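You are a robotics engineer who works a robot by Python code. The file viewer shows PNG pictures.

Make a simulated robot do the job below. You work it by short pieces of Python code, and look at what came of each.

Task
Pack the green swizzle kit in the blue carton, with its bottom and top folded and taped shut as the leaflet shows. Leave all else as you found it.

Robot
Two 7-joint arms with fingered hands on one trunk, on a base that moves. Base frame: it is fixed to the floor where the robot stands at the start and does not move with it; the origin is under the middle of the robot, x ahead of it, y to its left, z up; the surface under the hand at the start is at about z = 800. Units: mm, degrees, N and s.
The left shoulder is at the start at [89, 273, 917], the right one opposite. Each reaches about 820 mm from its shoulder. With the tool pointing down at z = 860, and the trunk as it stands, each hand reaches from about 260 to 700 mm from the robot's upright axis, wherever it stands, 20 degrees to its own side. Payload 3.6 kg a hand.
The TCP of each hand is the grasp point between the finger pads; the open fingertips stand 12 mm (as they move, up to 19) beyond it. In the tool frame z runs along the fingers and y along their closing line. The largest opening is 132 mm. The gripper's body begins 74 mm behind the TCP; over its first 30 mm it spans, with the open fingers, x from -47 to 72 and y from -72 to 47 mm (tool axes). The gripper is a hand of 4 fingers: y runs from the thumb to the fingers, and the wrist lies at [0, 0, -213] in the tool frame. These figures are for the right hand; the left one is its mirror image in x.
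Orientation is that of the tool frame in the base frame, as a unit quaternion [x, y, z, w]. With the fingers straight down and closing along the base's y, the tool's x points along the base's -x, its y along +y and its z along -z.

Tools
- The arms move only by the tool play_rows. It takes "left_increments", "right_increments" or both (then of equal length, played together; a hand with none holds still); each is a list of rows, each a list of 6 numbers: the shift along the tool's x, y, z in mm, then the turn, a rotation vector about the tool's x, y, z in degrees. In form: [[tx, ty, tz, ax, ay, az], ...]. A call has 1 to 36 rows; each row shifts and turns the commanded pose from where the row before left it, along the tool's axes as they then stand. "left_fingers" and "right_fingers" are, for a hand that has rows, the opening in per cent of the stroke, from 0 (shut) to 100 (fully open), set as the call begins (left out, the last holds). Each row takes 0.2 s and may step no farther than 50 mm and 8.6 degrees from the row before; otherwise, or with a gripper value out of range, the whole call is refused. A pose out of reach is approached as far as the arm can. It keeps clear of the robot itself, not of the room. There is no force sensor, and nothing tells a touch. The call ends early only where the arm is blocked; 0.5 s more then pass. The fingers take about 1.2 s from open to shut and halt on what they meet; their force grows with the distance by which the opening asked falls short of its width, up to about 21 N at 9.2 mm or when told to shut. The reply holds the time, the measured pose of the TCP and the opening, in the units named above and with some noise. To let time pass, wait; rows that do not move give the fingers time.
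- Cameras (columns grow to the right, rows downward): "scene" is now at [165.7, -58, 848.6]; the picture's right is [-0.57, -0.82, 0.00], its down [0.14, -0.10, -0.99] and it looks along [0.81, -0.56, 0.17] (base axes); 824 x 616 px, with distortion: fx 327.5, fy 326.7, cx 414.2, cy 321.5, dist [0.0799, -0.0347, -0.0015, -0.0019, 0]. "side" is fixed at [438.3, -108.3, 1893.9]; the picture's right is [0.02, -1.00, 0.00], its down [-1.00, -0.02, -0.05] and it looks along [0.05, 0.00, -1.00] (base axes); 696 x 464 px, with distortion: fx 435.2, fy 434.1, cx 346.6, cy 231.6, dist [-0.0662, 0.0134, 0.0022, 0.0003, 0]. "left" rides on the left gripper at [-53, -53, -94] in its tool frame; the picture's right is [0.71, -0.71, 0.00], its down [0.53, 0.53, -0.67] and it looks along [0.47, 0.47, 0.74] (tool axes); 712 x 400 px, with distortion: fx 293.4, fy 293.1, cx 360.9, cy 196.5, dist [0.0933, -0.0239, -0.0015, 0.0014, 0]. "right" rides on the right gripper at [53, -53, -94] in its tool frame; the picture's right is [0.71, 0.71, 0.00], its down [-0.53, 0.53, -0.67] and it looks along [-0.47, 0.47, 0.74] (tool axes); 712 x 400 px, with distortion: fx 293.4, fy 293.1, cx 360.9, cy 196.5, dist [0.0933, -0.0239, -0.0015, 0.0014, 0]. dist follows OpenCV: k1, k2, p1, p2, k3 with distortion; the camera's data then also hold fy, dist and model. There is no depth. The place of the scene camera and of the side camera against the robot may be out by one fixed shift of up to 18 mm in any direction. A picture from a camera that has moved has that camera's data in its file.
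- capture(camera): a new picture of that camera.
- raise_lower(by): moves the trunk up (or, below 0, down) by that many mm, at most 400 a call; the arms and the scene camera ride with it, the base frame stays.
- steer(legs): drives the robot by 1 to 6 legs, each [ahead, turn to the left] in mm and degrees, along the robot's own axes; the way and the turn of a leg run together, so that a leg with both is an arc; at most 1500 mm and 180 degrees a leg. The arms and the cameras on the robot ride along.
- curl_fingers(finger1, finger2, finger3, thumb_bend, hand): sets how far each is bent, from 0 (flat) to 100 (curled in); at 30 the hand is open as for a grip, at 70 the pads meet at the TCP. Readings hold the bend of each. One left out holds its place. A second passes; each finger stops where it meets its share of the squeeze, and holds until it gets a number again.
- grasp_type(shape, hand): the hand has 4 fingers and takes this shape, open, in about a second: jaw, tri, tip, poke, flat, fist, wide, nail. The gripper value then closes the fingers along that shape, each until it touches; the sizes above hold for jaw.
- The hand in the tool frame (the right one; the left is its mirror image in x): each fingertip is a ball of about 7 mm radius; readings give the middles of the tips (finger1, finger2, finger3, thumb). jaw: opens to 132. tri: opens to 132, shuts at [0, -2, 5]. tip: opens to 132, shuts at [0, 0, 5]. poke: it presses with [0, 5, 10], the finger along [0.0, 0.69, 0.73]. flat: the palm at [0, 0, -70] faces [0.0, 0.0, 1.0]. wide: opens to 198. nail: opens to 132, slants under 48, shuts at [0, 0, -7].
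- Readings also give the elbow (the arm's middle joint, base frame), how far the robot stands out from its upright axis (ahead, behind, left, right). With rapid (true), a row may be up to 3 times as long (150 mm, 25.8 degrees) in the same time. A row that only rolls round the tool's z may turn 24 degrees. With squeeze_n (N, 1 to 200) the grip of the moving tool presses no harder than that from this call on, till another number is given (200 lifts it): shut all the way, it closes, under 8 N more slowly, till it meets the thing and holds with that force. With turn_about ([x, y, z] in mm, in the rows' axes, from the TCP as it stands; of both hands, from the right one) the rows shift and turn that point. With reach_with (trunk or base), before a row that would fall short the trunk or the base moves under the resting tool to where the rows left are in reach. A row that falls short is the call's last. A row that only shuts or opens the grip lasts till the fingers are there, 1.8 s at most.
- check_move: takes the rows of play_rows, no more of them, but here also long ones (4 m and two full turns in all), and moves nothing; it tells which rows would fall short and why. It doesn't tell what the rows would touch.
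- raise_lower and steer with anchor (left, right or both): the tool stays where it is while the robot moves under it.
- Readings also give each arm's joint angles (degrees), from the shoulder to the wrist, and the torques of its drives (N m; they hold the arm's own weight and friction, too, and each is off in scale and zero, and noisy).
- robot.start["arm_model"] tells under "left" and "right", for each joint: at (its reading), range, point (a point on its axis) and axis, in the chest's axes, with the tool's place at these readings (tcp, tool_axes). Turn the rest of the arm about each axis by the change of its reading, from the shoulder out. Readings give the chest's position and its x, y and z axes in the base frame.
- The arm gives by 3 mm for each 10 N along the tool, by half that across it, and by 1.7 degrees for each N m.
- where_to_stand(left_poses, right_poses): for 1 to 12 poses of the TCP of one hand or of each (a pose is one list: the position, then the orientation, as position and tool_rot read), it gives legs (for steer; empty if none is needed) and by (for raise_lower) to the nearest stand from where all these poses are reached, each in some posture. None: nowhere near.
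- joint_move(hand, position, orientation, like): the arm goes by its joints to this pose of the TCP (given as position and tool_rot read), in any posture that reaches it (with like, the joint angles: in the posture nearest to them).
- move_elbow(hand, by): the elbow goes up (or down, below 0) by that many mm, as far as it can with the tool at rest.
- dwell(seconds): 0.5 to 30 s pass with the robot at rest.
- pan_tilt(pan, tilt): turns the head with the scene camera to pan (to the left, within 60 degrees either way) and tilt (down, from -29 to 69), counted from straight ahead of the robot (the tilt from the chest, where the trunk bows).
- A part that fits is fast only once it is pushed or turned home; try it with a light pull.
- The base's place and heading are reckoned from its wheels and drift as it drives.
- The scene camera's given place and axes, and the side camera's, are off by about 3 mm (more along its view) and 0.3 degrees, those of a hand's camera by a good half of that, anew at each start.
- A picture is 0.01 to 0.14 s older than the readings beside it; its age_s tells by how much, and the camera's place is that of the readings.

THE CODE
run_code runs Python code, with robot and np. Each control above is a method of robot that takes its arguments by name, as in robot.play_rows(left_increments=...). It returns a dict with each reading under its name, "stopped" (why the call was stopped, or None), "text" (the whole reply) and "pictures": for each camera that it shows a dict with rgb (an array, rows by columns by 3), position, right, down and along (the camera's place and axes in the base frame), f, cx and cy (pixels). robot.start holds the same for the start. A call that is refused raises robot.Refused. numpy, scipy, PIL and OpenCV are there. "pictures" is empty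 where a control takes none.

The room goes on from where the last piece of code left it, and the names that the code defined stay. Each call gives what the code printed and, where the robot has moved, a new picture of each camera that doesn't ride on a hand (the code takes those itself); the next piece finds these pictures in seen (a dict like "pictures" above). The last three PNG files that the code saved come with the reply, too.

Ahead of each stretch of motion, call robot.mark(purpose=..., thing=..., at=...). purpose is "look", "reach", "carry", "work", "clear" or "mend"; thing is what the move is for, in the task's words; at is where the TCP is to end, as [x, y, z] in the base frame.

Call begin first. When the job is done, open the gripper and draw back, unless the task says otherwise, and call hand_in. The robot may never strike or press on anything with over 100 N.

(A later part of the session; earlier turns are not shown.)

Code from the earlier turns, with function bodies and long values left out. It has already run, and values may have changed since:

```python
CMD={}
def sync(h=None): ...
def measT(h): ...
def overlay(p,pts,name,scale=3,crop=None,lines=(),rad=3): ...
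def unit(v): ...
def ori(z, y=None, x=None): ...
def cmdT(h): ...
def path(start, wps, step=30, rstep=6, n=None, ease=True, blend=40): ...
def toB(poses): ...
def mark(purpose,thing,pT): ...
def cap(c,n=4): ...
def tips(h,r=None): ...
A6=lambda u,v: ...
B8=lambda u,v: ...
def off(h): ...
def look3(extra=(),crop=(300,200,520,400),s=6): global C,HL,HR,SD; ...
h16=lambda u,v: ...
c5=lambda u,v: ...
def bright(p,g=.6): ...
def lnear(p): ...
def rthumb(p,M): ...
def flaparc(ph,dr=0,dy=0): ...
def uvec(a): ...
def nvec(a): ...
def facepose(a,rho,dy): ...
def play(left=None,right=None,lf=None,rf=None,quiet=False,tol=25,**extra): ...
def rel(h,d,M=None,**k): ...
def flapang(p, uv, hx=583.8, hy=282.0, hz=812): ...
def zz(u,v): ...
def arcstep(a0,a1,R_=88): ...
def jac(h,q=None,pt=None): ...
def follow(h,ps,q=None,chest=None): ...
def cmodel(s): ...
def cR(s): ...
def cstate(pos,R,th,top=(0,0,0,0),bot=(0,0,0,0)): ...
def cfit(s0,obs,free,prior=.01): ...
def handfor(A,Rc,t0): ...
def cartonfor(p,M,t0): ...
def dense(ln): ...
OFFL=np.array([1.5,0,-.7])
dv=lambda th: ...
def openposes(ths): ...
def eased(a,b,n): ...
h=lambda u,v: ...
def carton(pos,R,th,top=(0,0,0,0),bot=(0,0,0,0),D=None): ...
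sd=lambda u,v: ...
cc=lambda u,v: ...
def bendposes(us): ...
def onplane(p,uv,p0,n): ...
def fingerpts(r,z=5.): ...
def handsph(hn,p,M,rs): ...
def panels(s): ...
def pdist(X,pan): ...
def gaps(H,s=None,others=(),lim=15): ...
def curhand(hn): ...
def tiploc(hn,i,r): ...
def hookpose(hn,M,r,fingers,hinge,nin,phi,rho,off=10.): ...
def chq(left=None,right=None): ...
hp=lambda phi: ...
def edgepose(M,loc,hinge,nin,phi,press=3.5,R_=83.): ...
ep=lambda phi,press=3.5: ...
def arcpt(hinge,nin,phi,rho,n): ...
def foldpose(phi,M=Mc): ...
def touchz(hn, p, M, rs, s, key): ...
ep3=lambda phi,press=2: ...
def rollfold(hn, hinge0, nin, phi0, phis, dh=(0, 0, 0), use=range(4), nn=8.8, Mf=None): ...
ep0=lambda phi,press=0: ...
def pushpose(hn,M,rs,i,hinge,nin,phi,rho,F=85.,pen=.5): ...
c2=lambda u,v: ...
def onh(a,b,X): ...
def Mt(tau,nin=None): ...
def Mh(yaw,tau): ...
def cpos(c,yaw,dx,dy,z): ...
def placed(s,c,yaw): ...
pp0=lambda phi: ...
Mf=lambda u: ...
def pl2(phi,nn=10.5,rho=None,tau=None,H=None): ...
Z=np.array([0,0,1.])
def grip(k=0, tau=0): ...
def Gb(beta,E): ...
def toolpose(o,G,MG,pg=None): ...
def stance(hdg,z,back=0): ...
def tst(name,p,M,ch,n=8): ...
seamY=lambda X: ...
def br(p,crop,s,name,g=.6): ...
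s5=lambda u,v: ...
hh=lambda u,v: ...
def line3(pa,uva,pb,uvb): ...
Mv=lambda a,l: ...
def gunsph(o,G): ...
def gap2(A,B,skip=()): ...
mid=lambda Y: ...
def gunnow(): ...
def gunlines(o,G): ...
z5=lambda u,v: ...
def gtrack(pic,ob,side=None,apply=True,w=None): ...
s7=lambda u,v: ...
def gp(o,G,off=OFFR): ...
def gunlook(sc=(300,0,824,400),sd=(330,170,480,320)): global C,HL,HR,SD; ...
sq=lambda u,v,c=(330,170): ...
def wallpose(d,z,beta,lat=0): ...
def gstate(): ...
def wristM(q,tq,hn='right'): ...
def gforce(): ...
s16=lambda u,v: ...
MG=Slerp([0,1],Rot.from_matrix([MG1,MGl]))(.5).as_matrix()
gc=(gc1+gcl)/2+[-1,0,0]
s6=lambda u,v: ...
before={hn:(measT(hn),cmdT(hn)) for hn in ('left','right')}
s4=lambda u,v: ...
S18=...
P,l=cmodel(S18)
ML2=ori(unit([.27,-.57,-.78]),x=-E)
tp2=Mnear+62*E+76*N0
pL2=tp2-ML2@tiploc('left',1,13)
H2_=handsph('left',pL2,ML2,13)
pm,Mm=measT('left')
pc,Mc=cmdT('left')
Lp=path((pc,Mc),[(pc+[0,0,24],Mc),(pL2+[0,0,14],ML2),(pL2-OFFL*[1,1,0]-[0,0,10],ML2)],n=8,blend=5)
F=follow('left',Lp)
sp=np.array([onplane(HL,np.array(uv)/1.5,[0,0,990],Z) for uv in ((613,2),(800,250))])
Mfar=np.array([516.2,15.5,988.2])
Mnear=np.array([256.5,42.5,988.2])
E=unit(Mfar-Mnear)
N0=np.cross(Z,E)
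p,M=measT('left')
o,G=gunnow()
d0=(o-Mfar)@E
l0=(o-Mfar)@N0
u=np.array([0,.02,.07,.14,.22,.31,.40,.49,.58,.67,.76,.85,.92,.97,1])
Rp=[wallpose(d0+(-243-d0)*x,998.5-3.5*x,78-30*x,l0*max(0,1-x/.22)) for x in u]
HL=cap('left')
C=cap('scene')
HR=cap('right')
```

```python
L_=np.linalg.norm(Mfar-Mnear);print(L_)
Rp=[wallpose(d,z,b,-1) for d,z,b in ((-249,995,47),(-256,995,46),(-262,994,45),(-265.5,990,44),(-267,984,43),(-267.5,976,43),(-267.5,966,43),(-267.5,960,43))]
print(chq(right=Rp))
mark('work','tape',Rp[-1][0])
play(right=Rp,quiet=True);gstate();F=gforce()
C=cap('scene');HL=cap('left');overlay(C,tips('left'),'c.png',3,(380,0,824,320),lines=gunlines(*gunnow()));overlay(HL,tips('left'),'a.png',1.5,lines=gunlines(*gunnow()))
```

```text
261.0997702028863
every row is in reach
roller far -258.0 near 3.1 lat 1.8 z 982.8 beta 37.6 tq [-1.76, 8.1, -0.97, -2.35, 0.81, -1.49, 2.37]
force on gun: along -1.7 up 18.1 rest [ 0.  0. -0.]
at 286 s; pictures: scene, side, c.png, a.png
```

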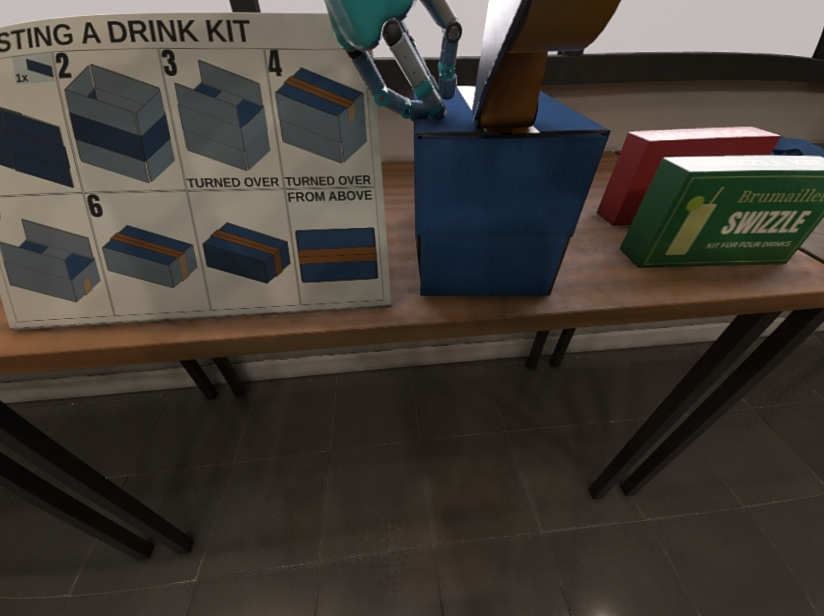

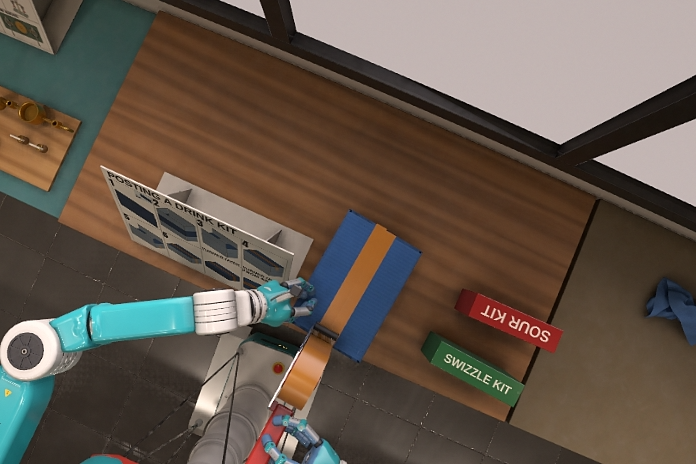

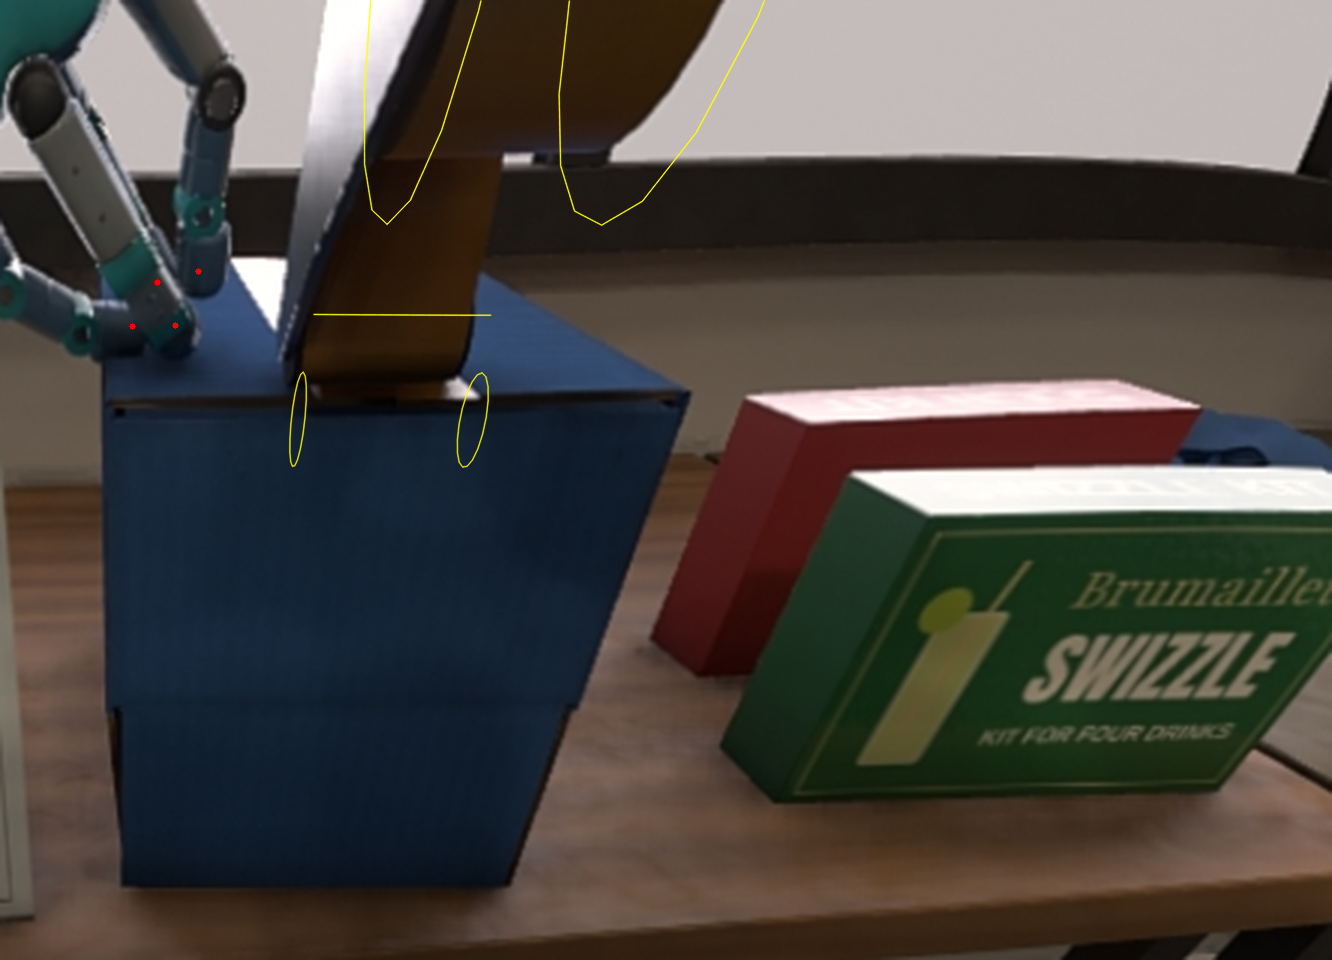

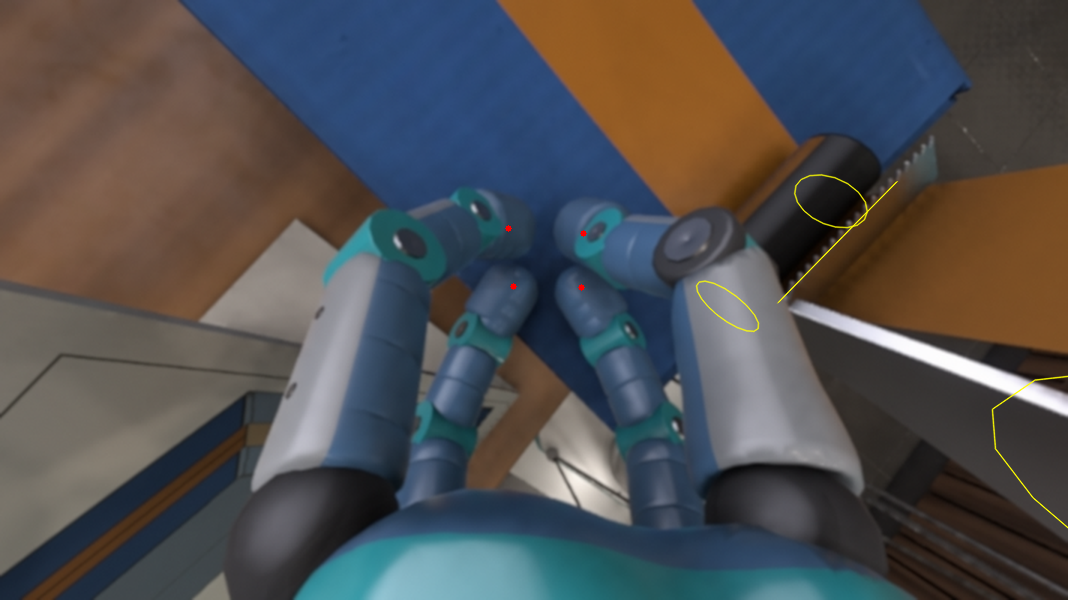

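```python
Rp=[wallpose(d,z,b,-1) for d,z,b in ((-267,968,43),(-266.5,982,43),(-266,992,43),(-266,995,43))]
mark('mend','tape',Rp[-1][0])
play(right=Rp,quiet=True);gstate();F=gforce()
C=cap('scene');HL=cap('left');HR=cap('right');overlay(C,tips('left'),'c.png',5,(440,40,660,220),lines=gunlines(*gunnow()));overlay(HL,tips('left'),'a.png',3,(356,0,712,300),lines=gunlines(*gunnow()));br(HR,(290,150,490,350),5,'b.png',.6)
```

```text
roller far -271.1 near -10.0 lat -0.0 z 994.7 beta 42.9 tq [6.73, 7.63, 5.02, 2.01, 0.32, 1.05, -0.06]
force on gun: along 0.1 up 1.2 rest [-0. -0.  0.]
at 287 s; pictures: scene, side, c.png, a.png, b.png
```

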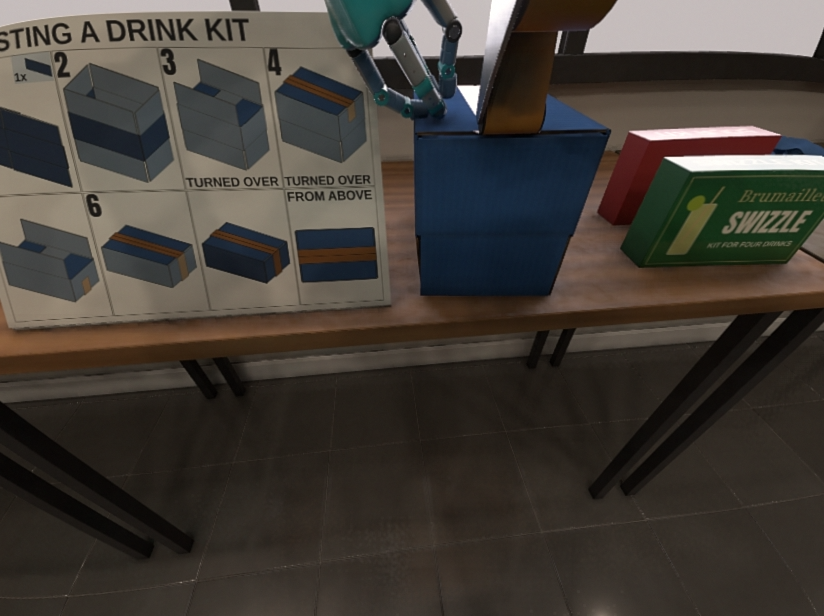

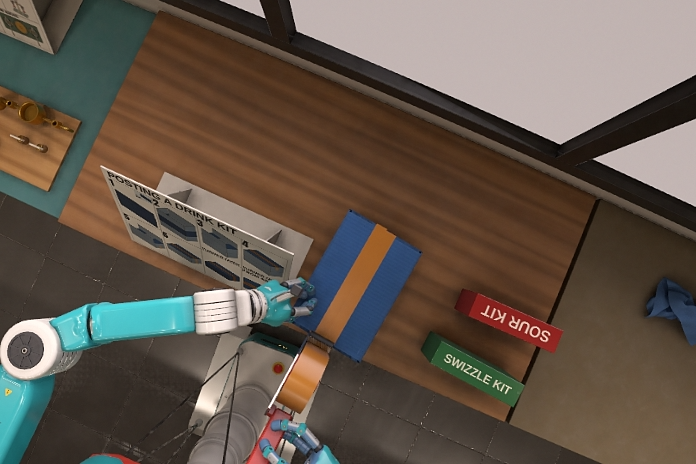

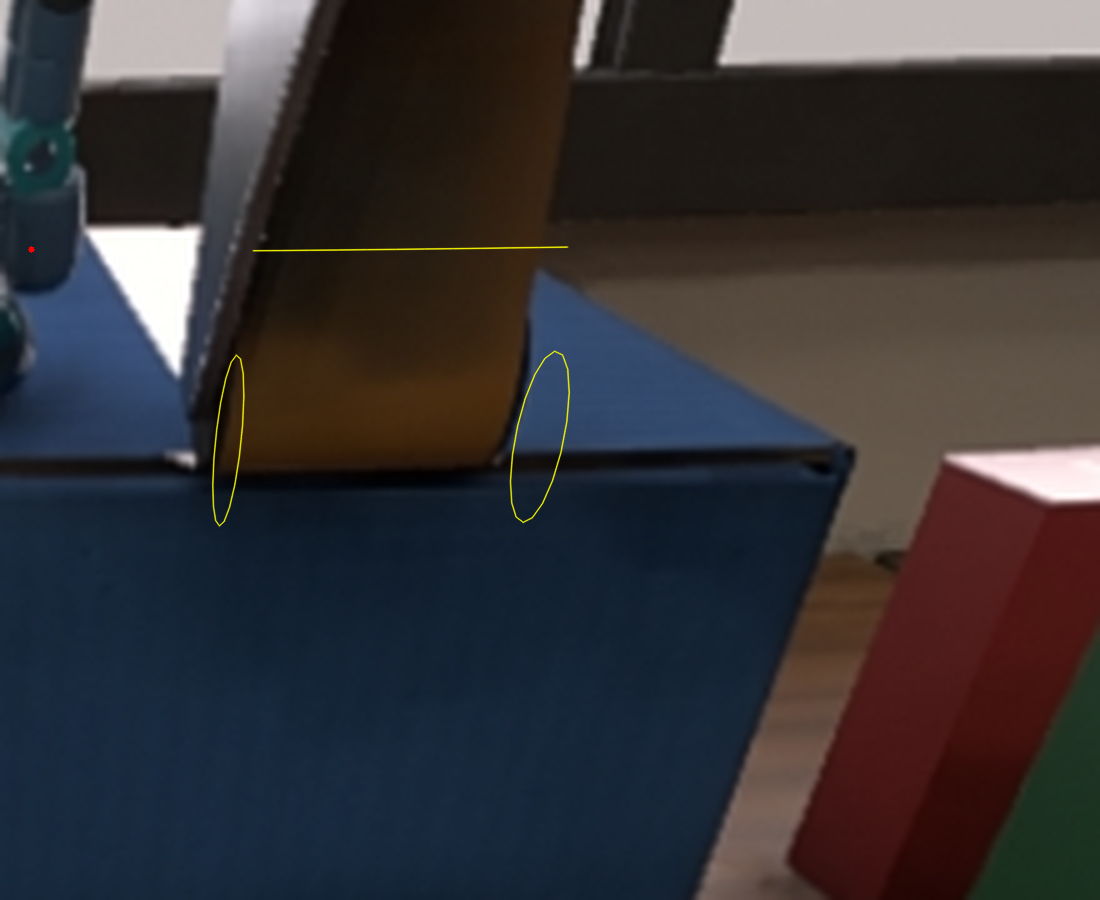

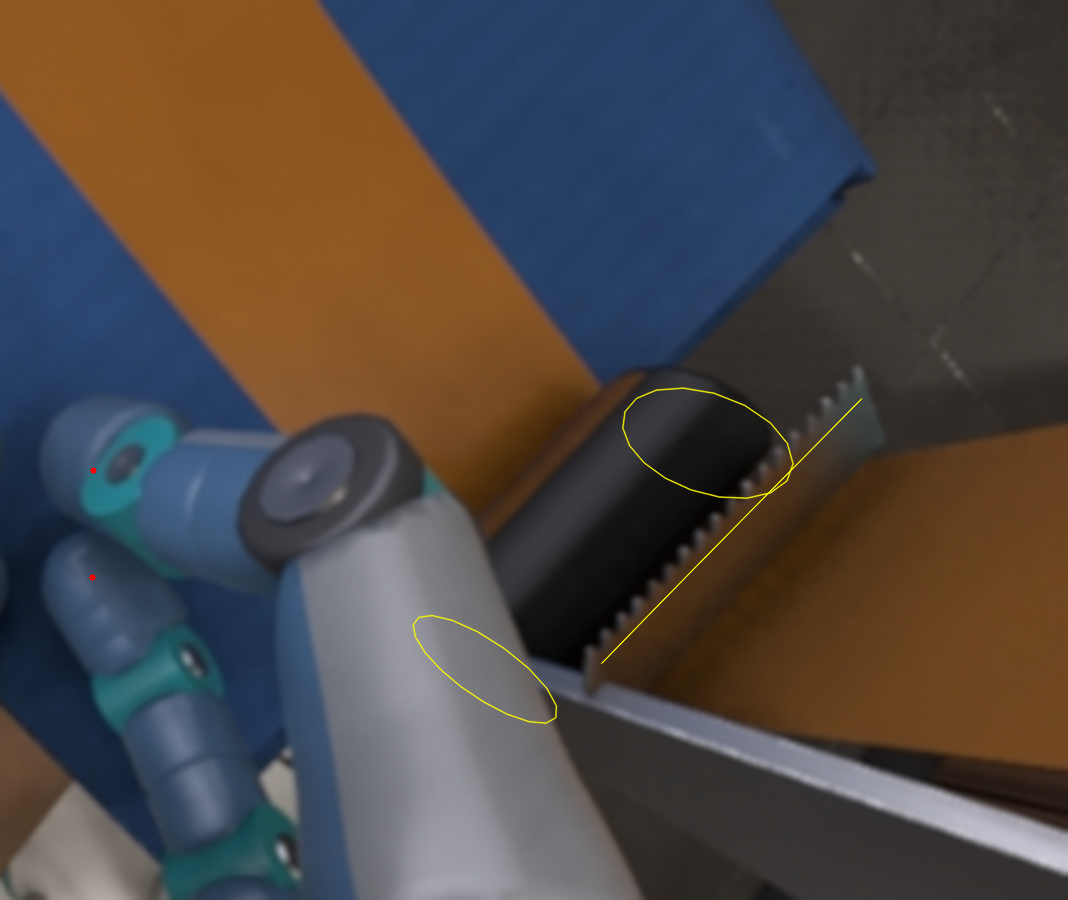

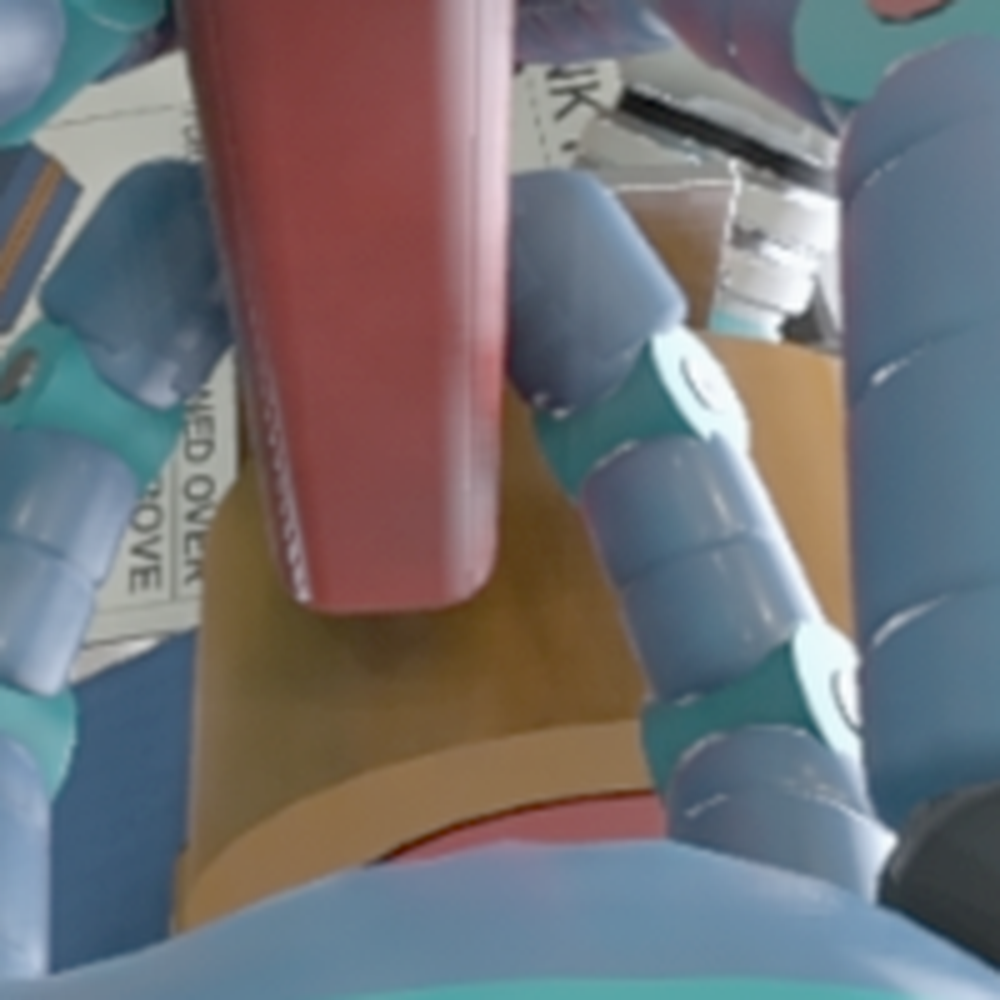

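```python
c5=lambda u,v:np.array([440+u/5-.4,40+v/5-.4]);h3=lambda u,v:np.array([356+u/3-.33,v/3-.33])
o,G=gtrack(HR,{'plate':z5(738,185),'hl':z5(300,612),'hr':z5(465,607),'roller':z5(178,858),'apex':z5(615,724)},[(HL,(0,0,-26),h3(698,418)),(C,(0,0,26),c5(218,390)),(C,(0,0,-26),c5(508,385))]);gstate()
print([ (G.T@(onplane(HL,h3(*uv),o+G@[0,0,z],G[:,2])-o)).round(1) for uv,z in (((858,368),-26),((590,650),26))])
print('near edge',[((onplane(HL,h3(*uv),[0,0,987],Z)-Mfar)@E).round(1) for uv in ((700,348),(835,212))], [((onplane(C,c5(*uv),[0,0,987],Z)-Mfar)@E).round(1) for uv in ((100,487),(700,477))])
overlay(C,tips('left'),'c.png',5,(440,40,660,220),lines=gunlines(*gunnow()));overlay(HL,tips('left'),'a.png',3,(356,0,712,300),lines=gunlines(*gunnow()))
pc,Mc=cmdT('right');Gc=Mc@MG.T;oc=pc-Gc@gc;print('cmd roller',(oc-Mfar)@E,(oc-Mfar)@N0,oc[2],np.degrees(np.arctan2(Gc[2,0],-Gc[:,0]@E)))
```

```text
in hand rot [ 1.6  4.  -4.2] shift [-0.4  1.4  1.1] res [ 0.  -0.2 -0.4  1.   0.4  0.   1.5 -0.8  0.3 -0.8 -0.3  0.3  0.   0.6  1.5  0.3]
roller far -263.7 near -2.6 lat 2.4 z 1000.7 beta 41.0 tq [6.73, 7.63, 5.02, 2.01, 0.32, 1.05, -0.06]
[array([ 12.2,  21.4, -26. ]), array([12.5, 21.6, 26. ])]
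near edge [np.float64(-263.0), np.float64(-262.8)] [np.float64(-266.6), np.float64(-265.6)]
cmd roller -258.5738131022292 1.4490748916000997 1001.031501273117 41.05122916404721
at 287 s; pictures: c.png, a.png
```

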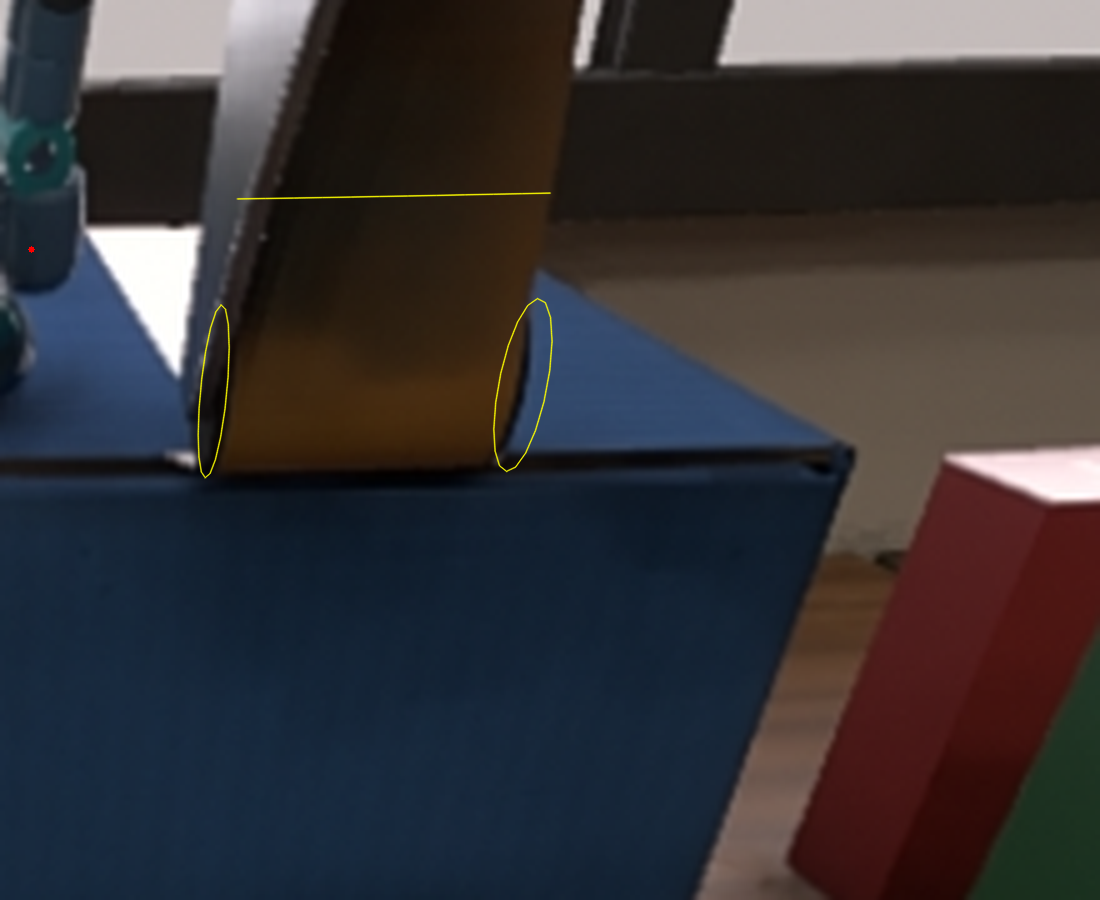

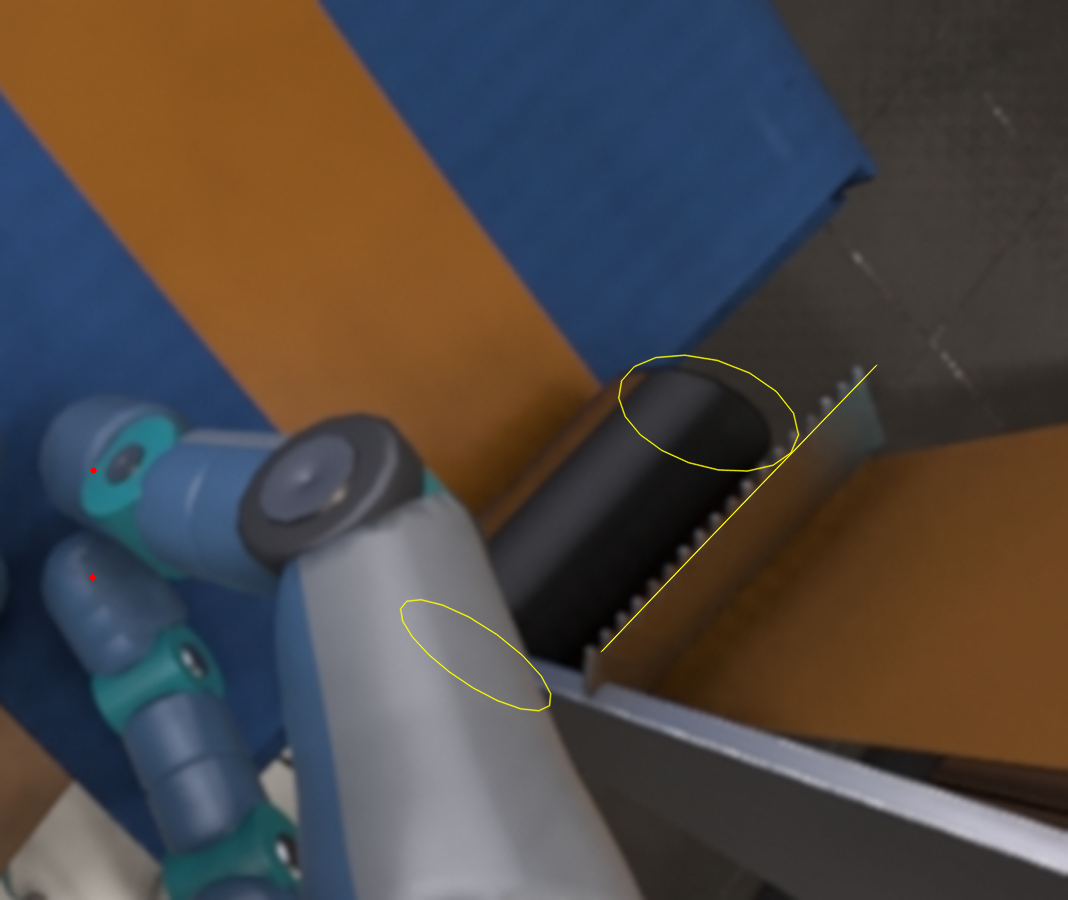

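```python
Rp=[wallpose(d,z,b,-1) for d,z,b in ((-262,999,41),(-267,995,41),(-269.5,989,41),(-269,983,41),(-265,980,41),(-263,978,41))]
mark('work','tape',Rp[-1][0])
play(right=Rp,quiet=True);gstate();F=gforce()
C=cap('scene');HL=cap('left');overlay(C,tips('left'),'c.png',5,(440,40,660,220),lines=gunlines(*gunnow()));overlay(HL,tips('left'),'a.png',3,(356,0,712,300),lines=gunlines(*gunnow()))
```

```text
roller far -270.3 near -9.2 lat 0.8 z 975.6 beta 41.8 tq [7.43, 6.76, 5.84, 1.87, -0.35, 1.41, -0.65]
force on gun: along -2.8 up 0.8 rest [ 0.1  0.1 -0.1]
at 289 s; pictures: scene, side, c.png, a.png
```

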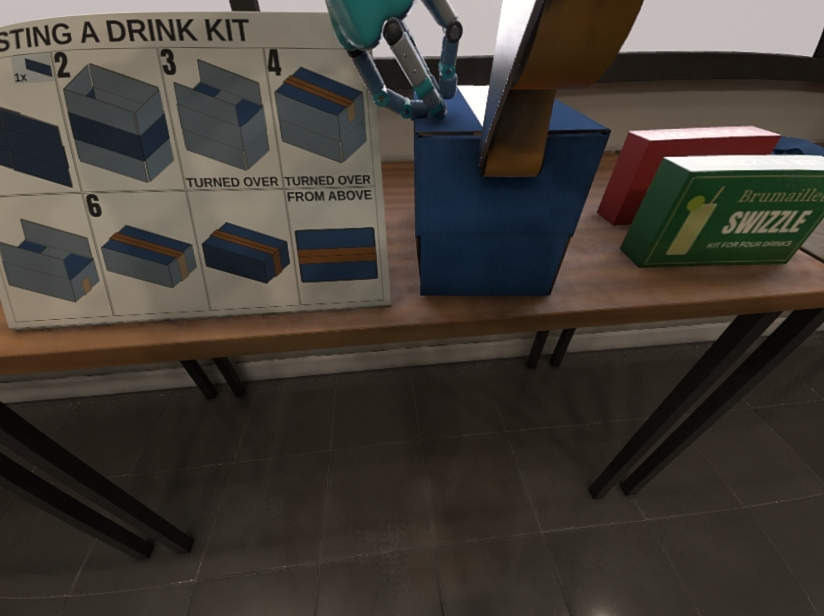

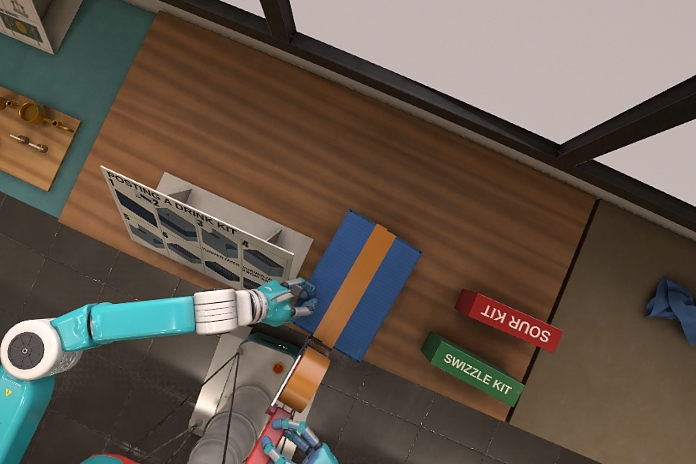

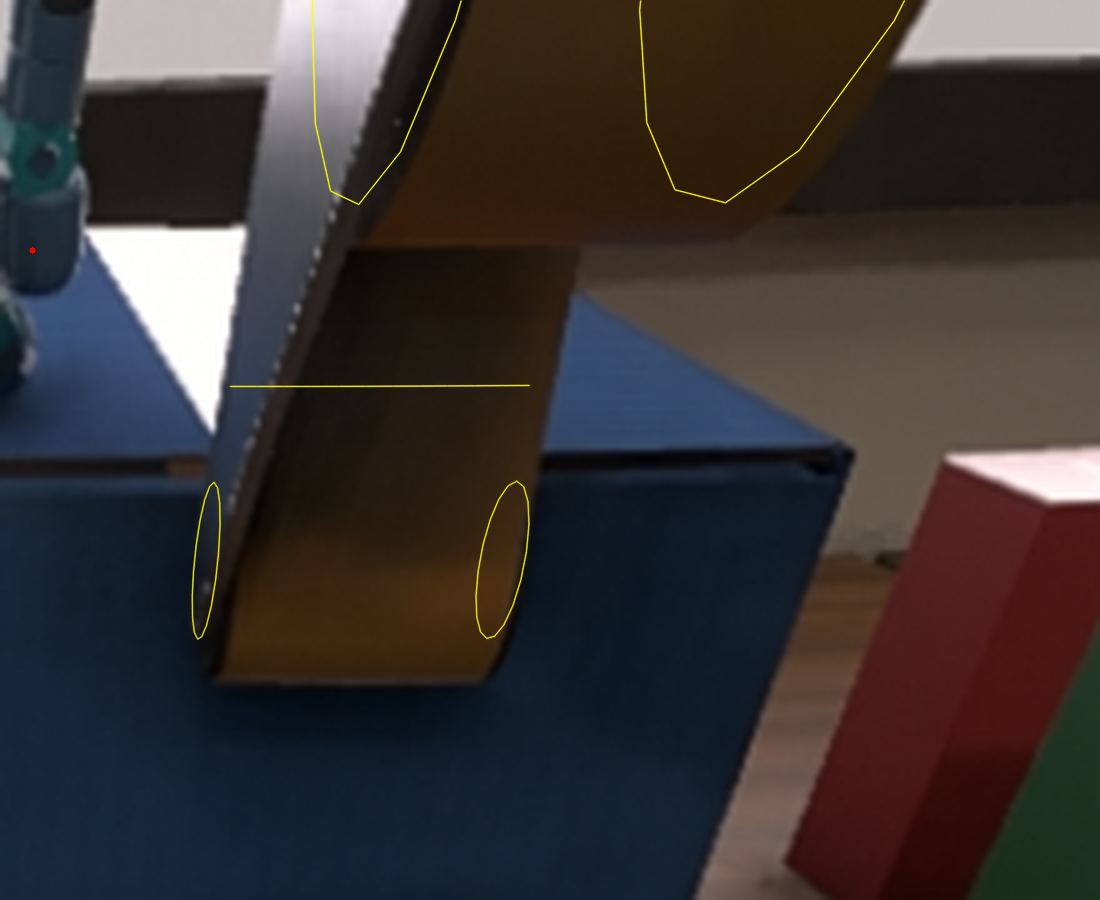

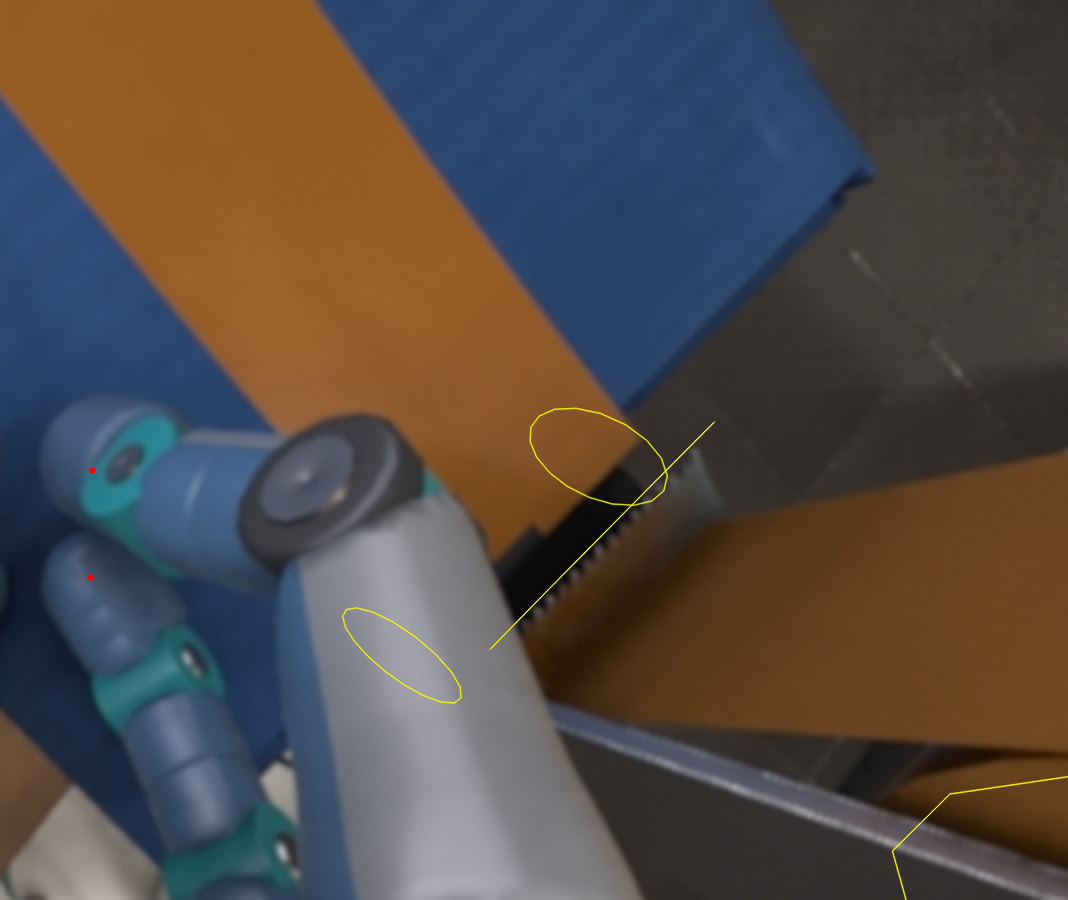

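```python
Rp=[wallpose(d,z,b,-1) for d,z,b in ((-260,977,40),(-259,972,40),(-259,965,40),(-259,958,40),(-259,951,40),(-259,946,40),(-259,944,40))]
print(chq(right=Rp))
mark('work','tape',Rp[-1][0])
play(right=Rp,quiet=True);gstate();F=gforce()
C=cap('scene');HL=cap('left');br(C,(440,80,660,300),5,'c.png',.65);br(HL,(356,0,712,300),3,'a.png',.7)
```

```text
every row is in reach
roller far -268.2 near -7.1 lat 1.0 z 939.5 beta 41.5 tq [6.56, 6.49, 6.34, 2.14, -0.59, 1.65, -0.92]
force on gun: along -4.8 up 1.0 rest [ 0.1  0.1 -0.1]
at 290 s; pictures: scene, side, c.png, a.png
```

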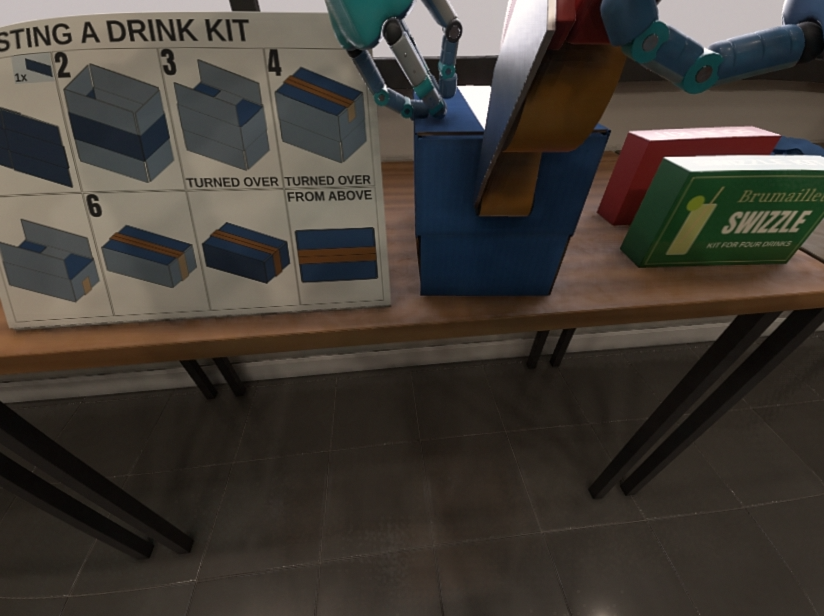

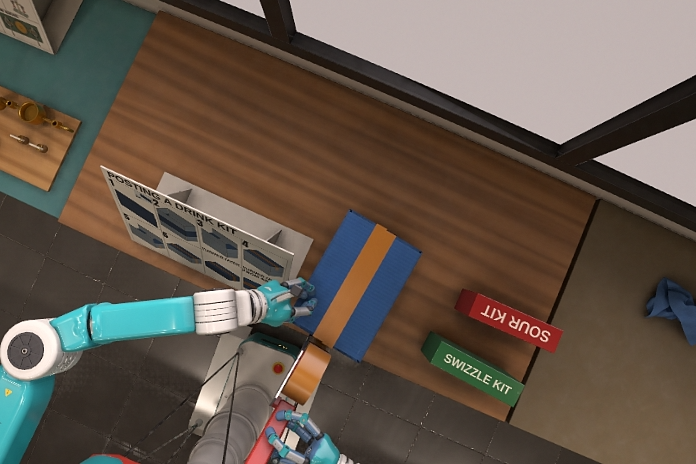

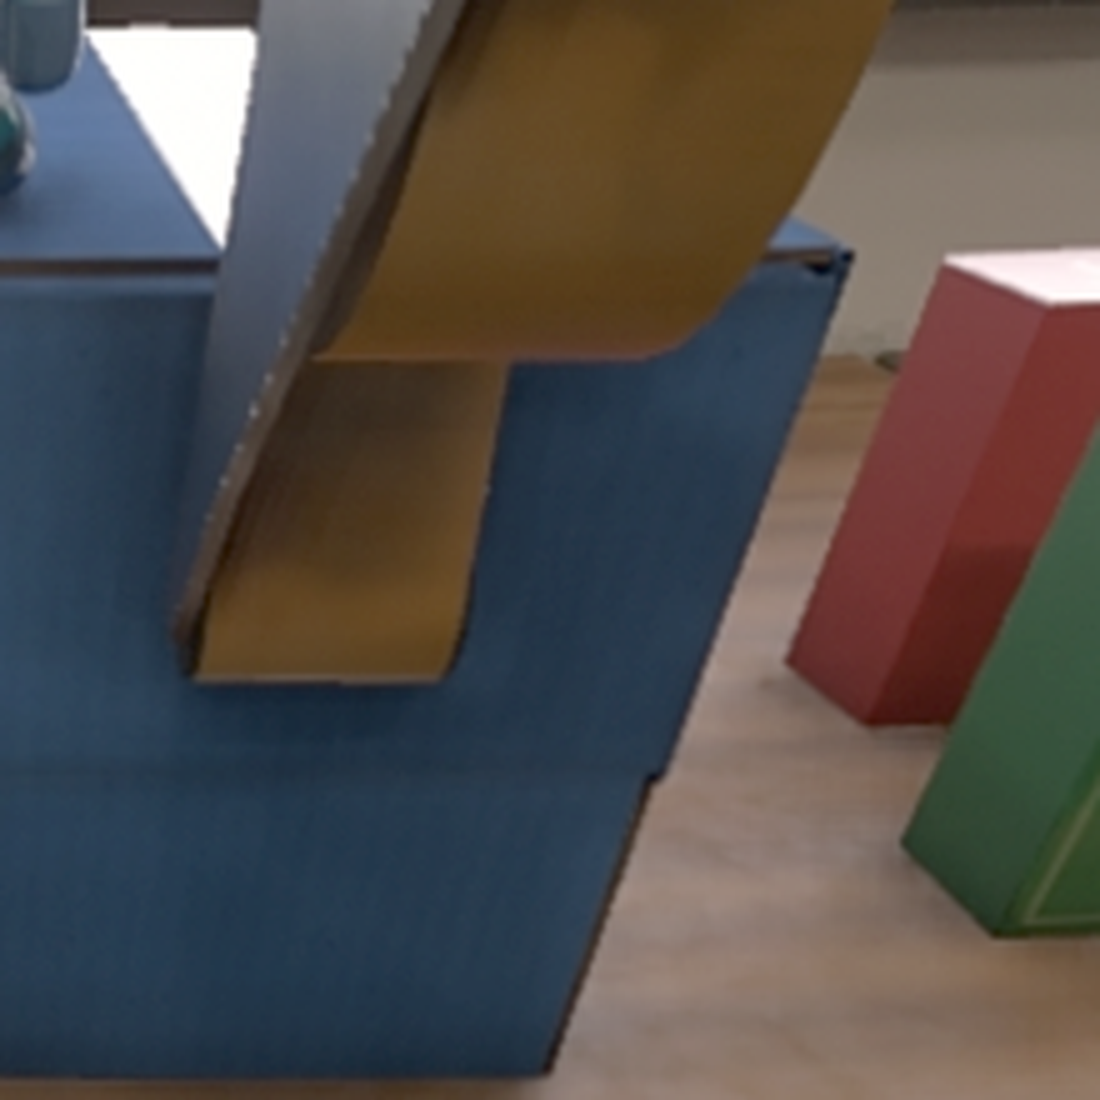

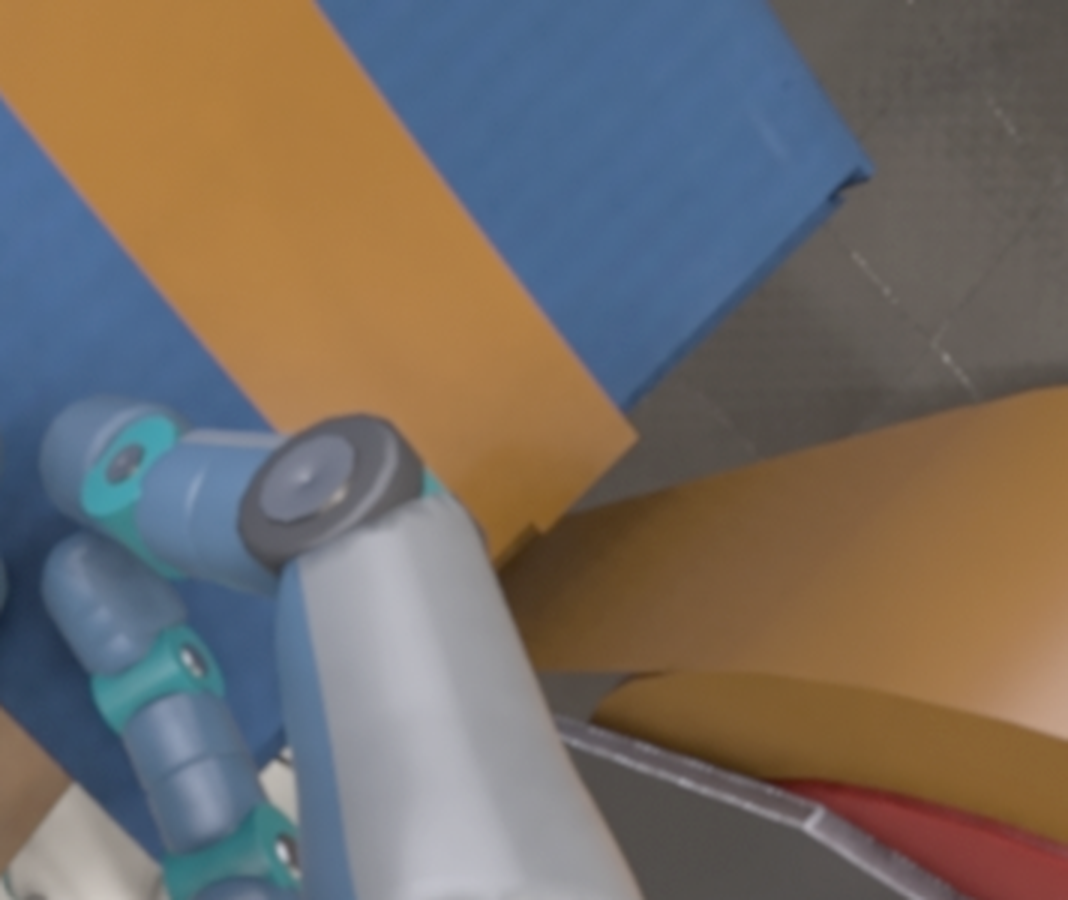

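```python
Rp=[wallpose(d,z,b,-1) for d,z,b in ((-259,940,41),(-259,937,44),(-259,935,48.5),(-259,934,53),(-259.5,933,57),(-260.5,932,61),(-261,932,63))]
print(chq(right=Rp))
mark('work','tape',Rp[-1][0])
play(right=Rp,quiet=True);gstate();F=gforce()
C=cap('scene');HL=cap('left');HR=cap('right');br(C,(440,80,660,300),5,'c.png',.65);br(HL,(356,0,712,300),3,'a.png',.7);br(HR,(290,150,490,350),5,'b.png',.6)
```

```text
every row is in reach
roller far -275.8 near -14.7 lat 2.5 z 933.7 beta 64.6 tq [7.64, 9.44, 5.7, -2.59, -1.65, 1.58, -1.02]
force on gun: along -8.3 up 7.9 rest [-0.1 -0.2  0.2]
at 292 s; pictures: scene, side, c.png, a.png, b.png
```

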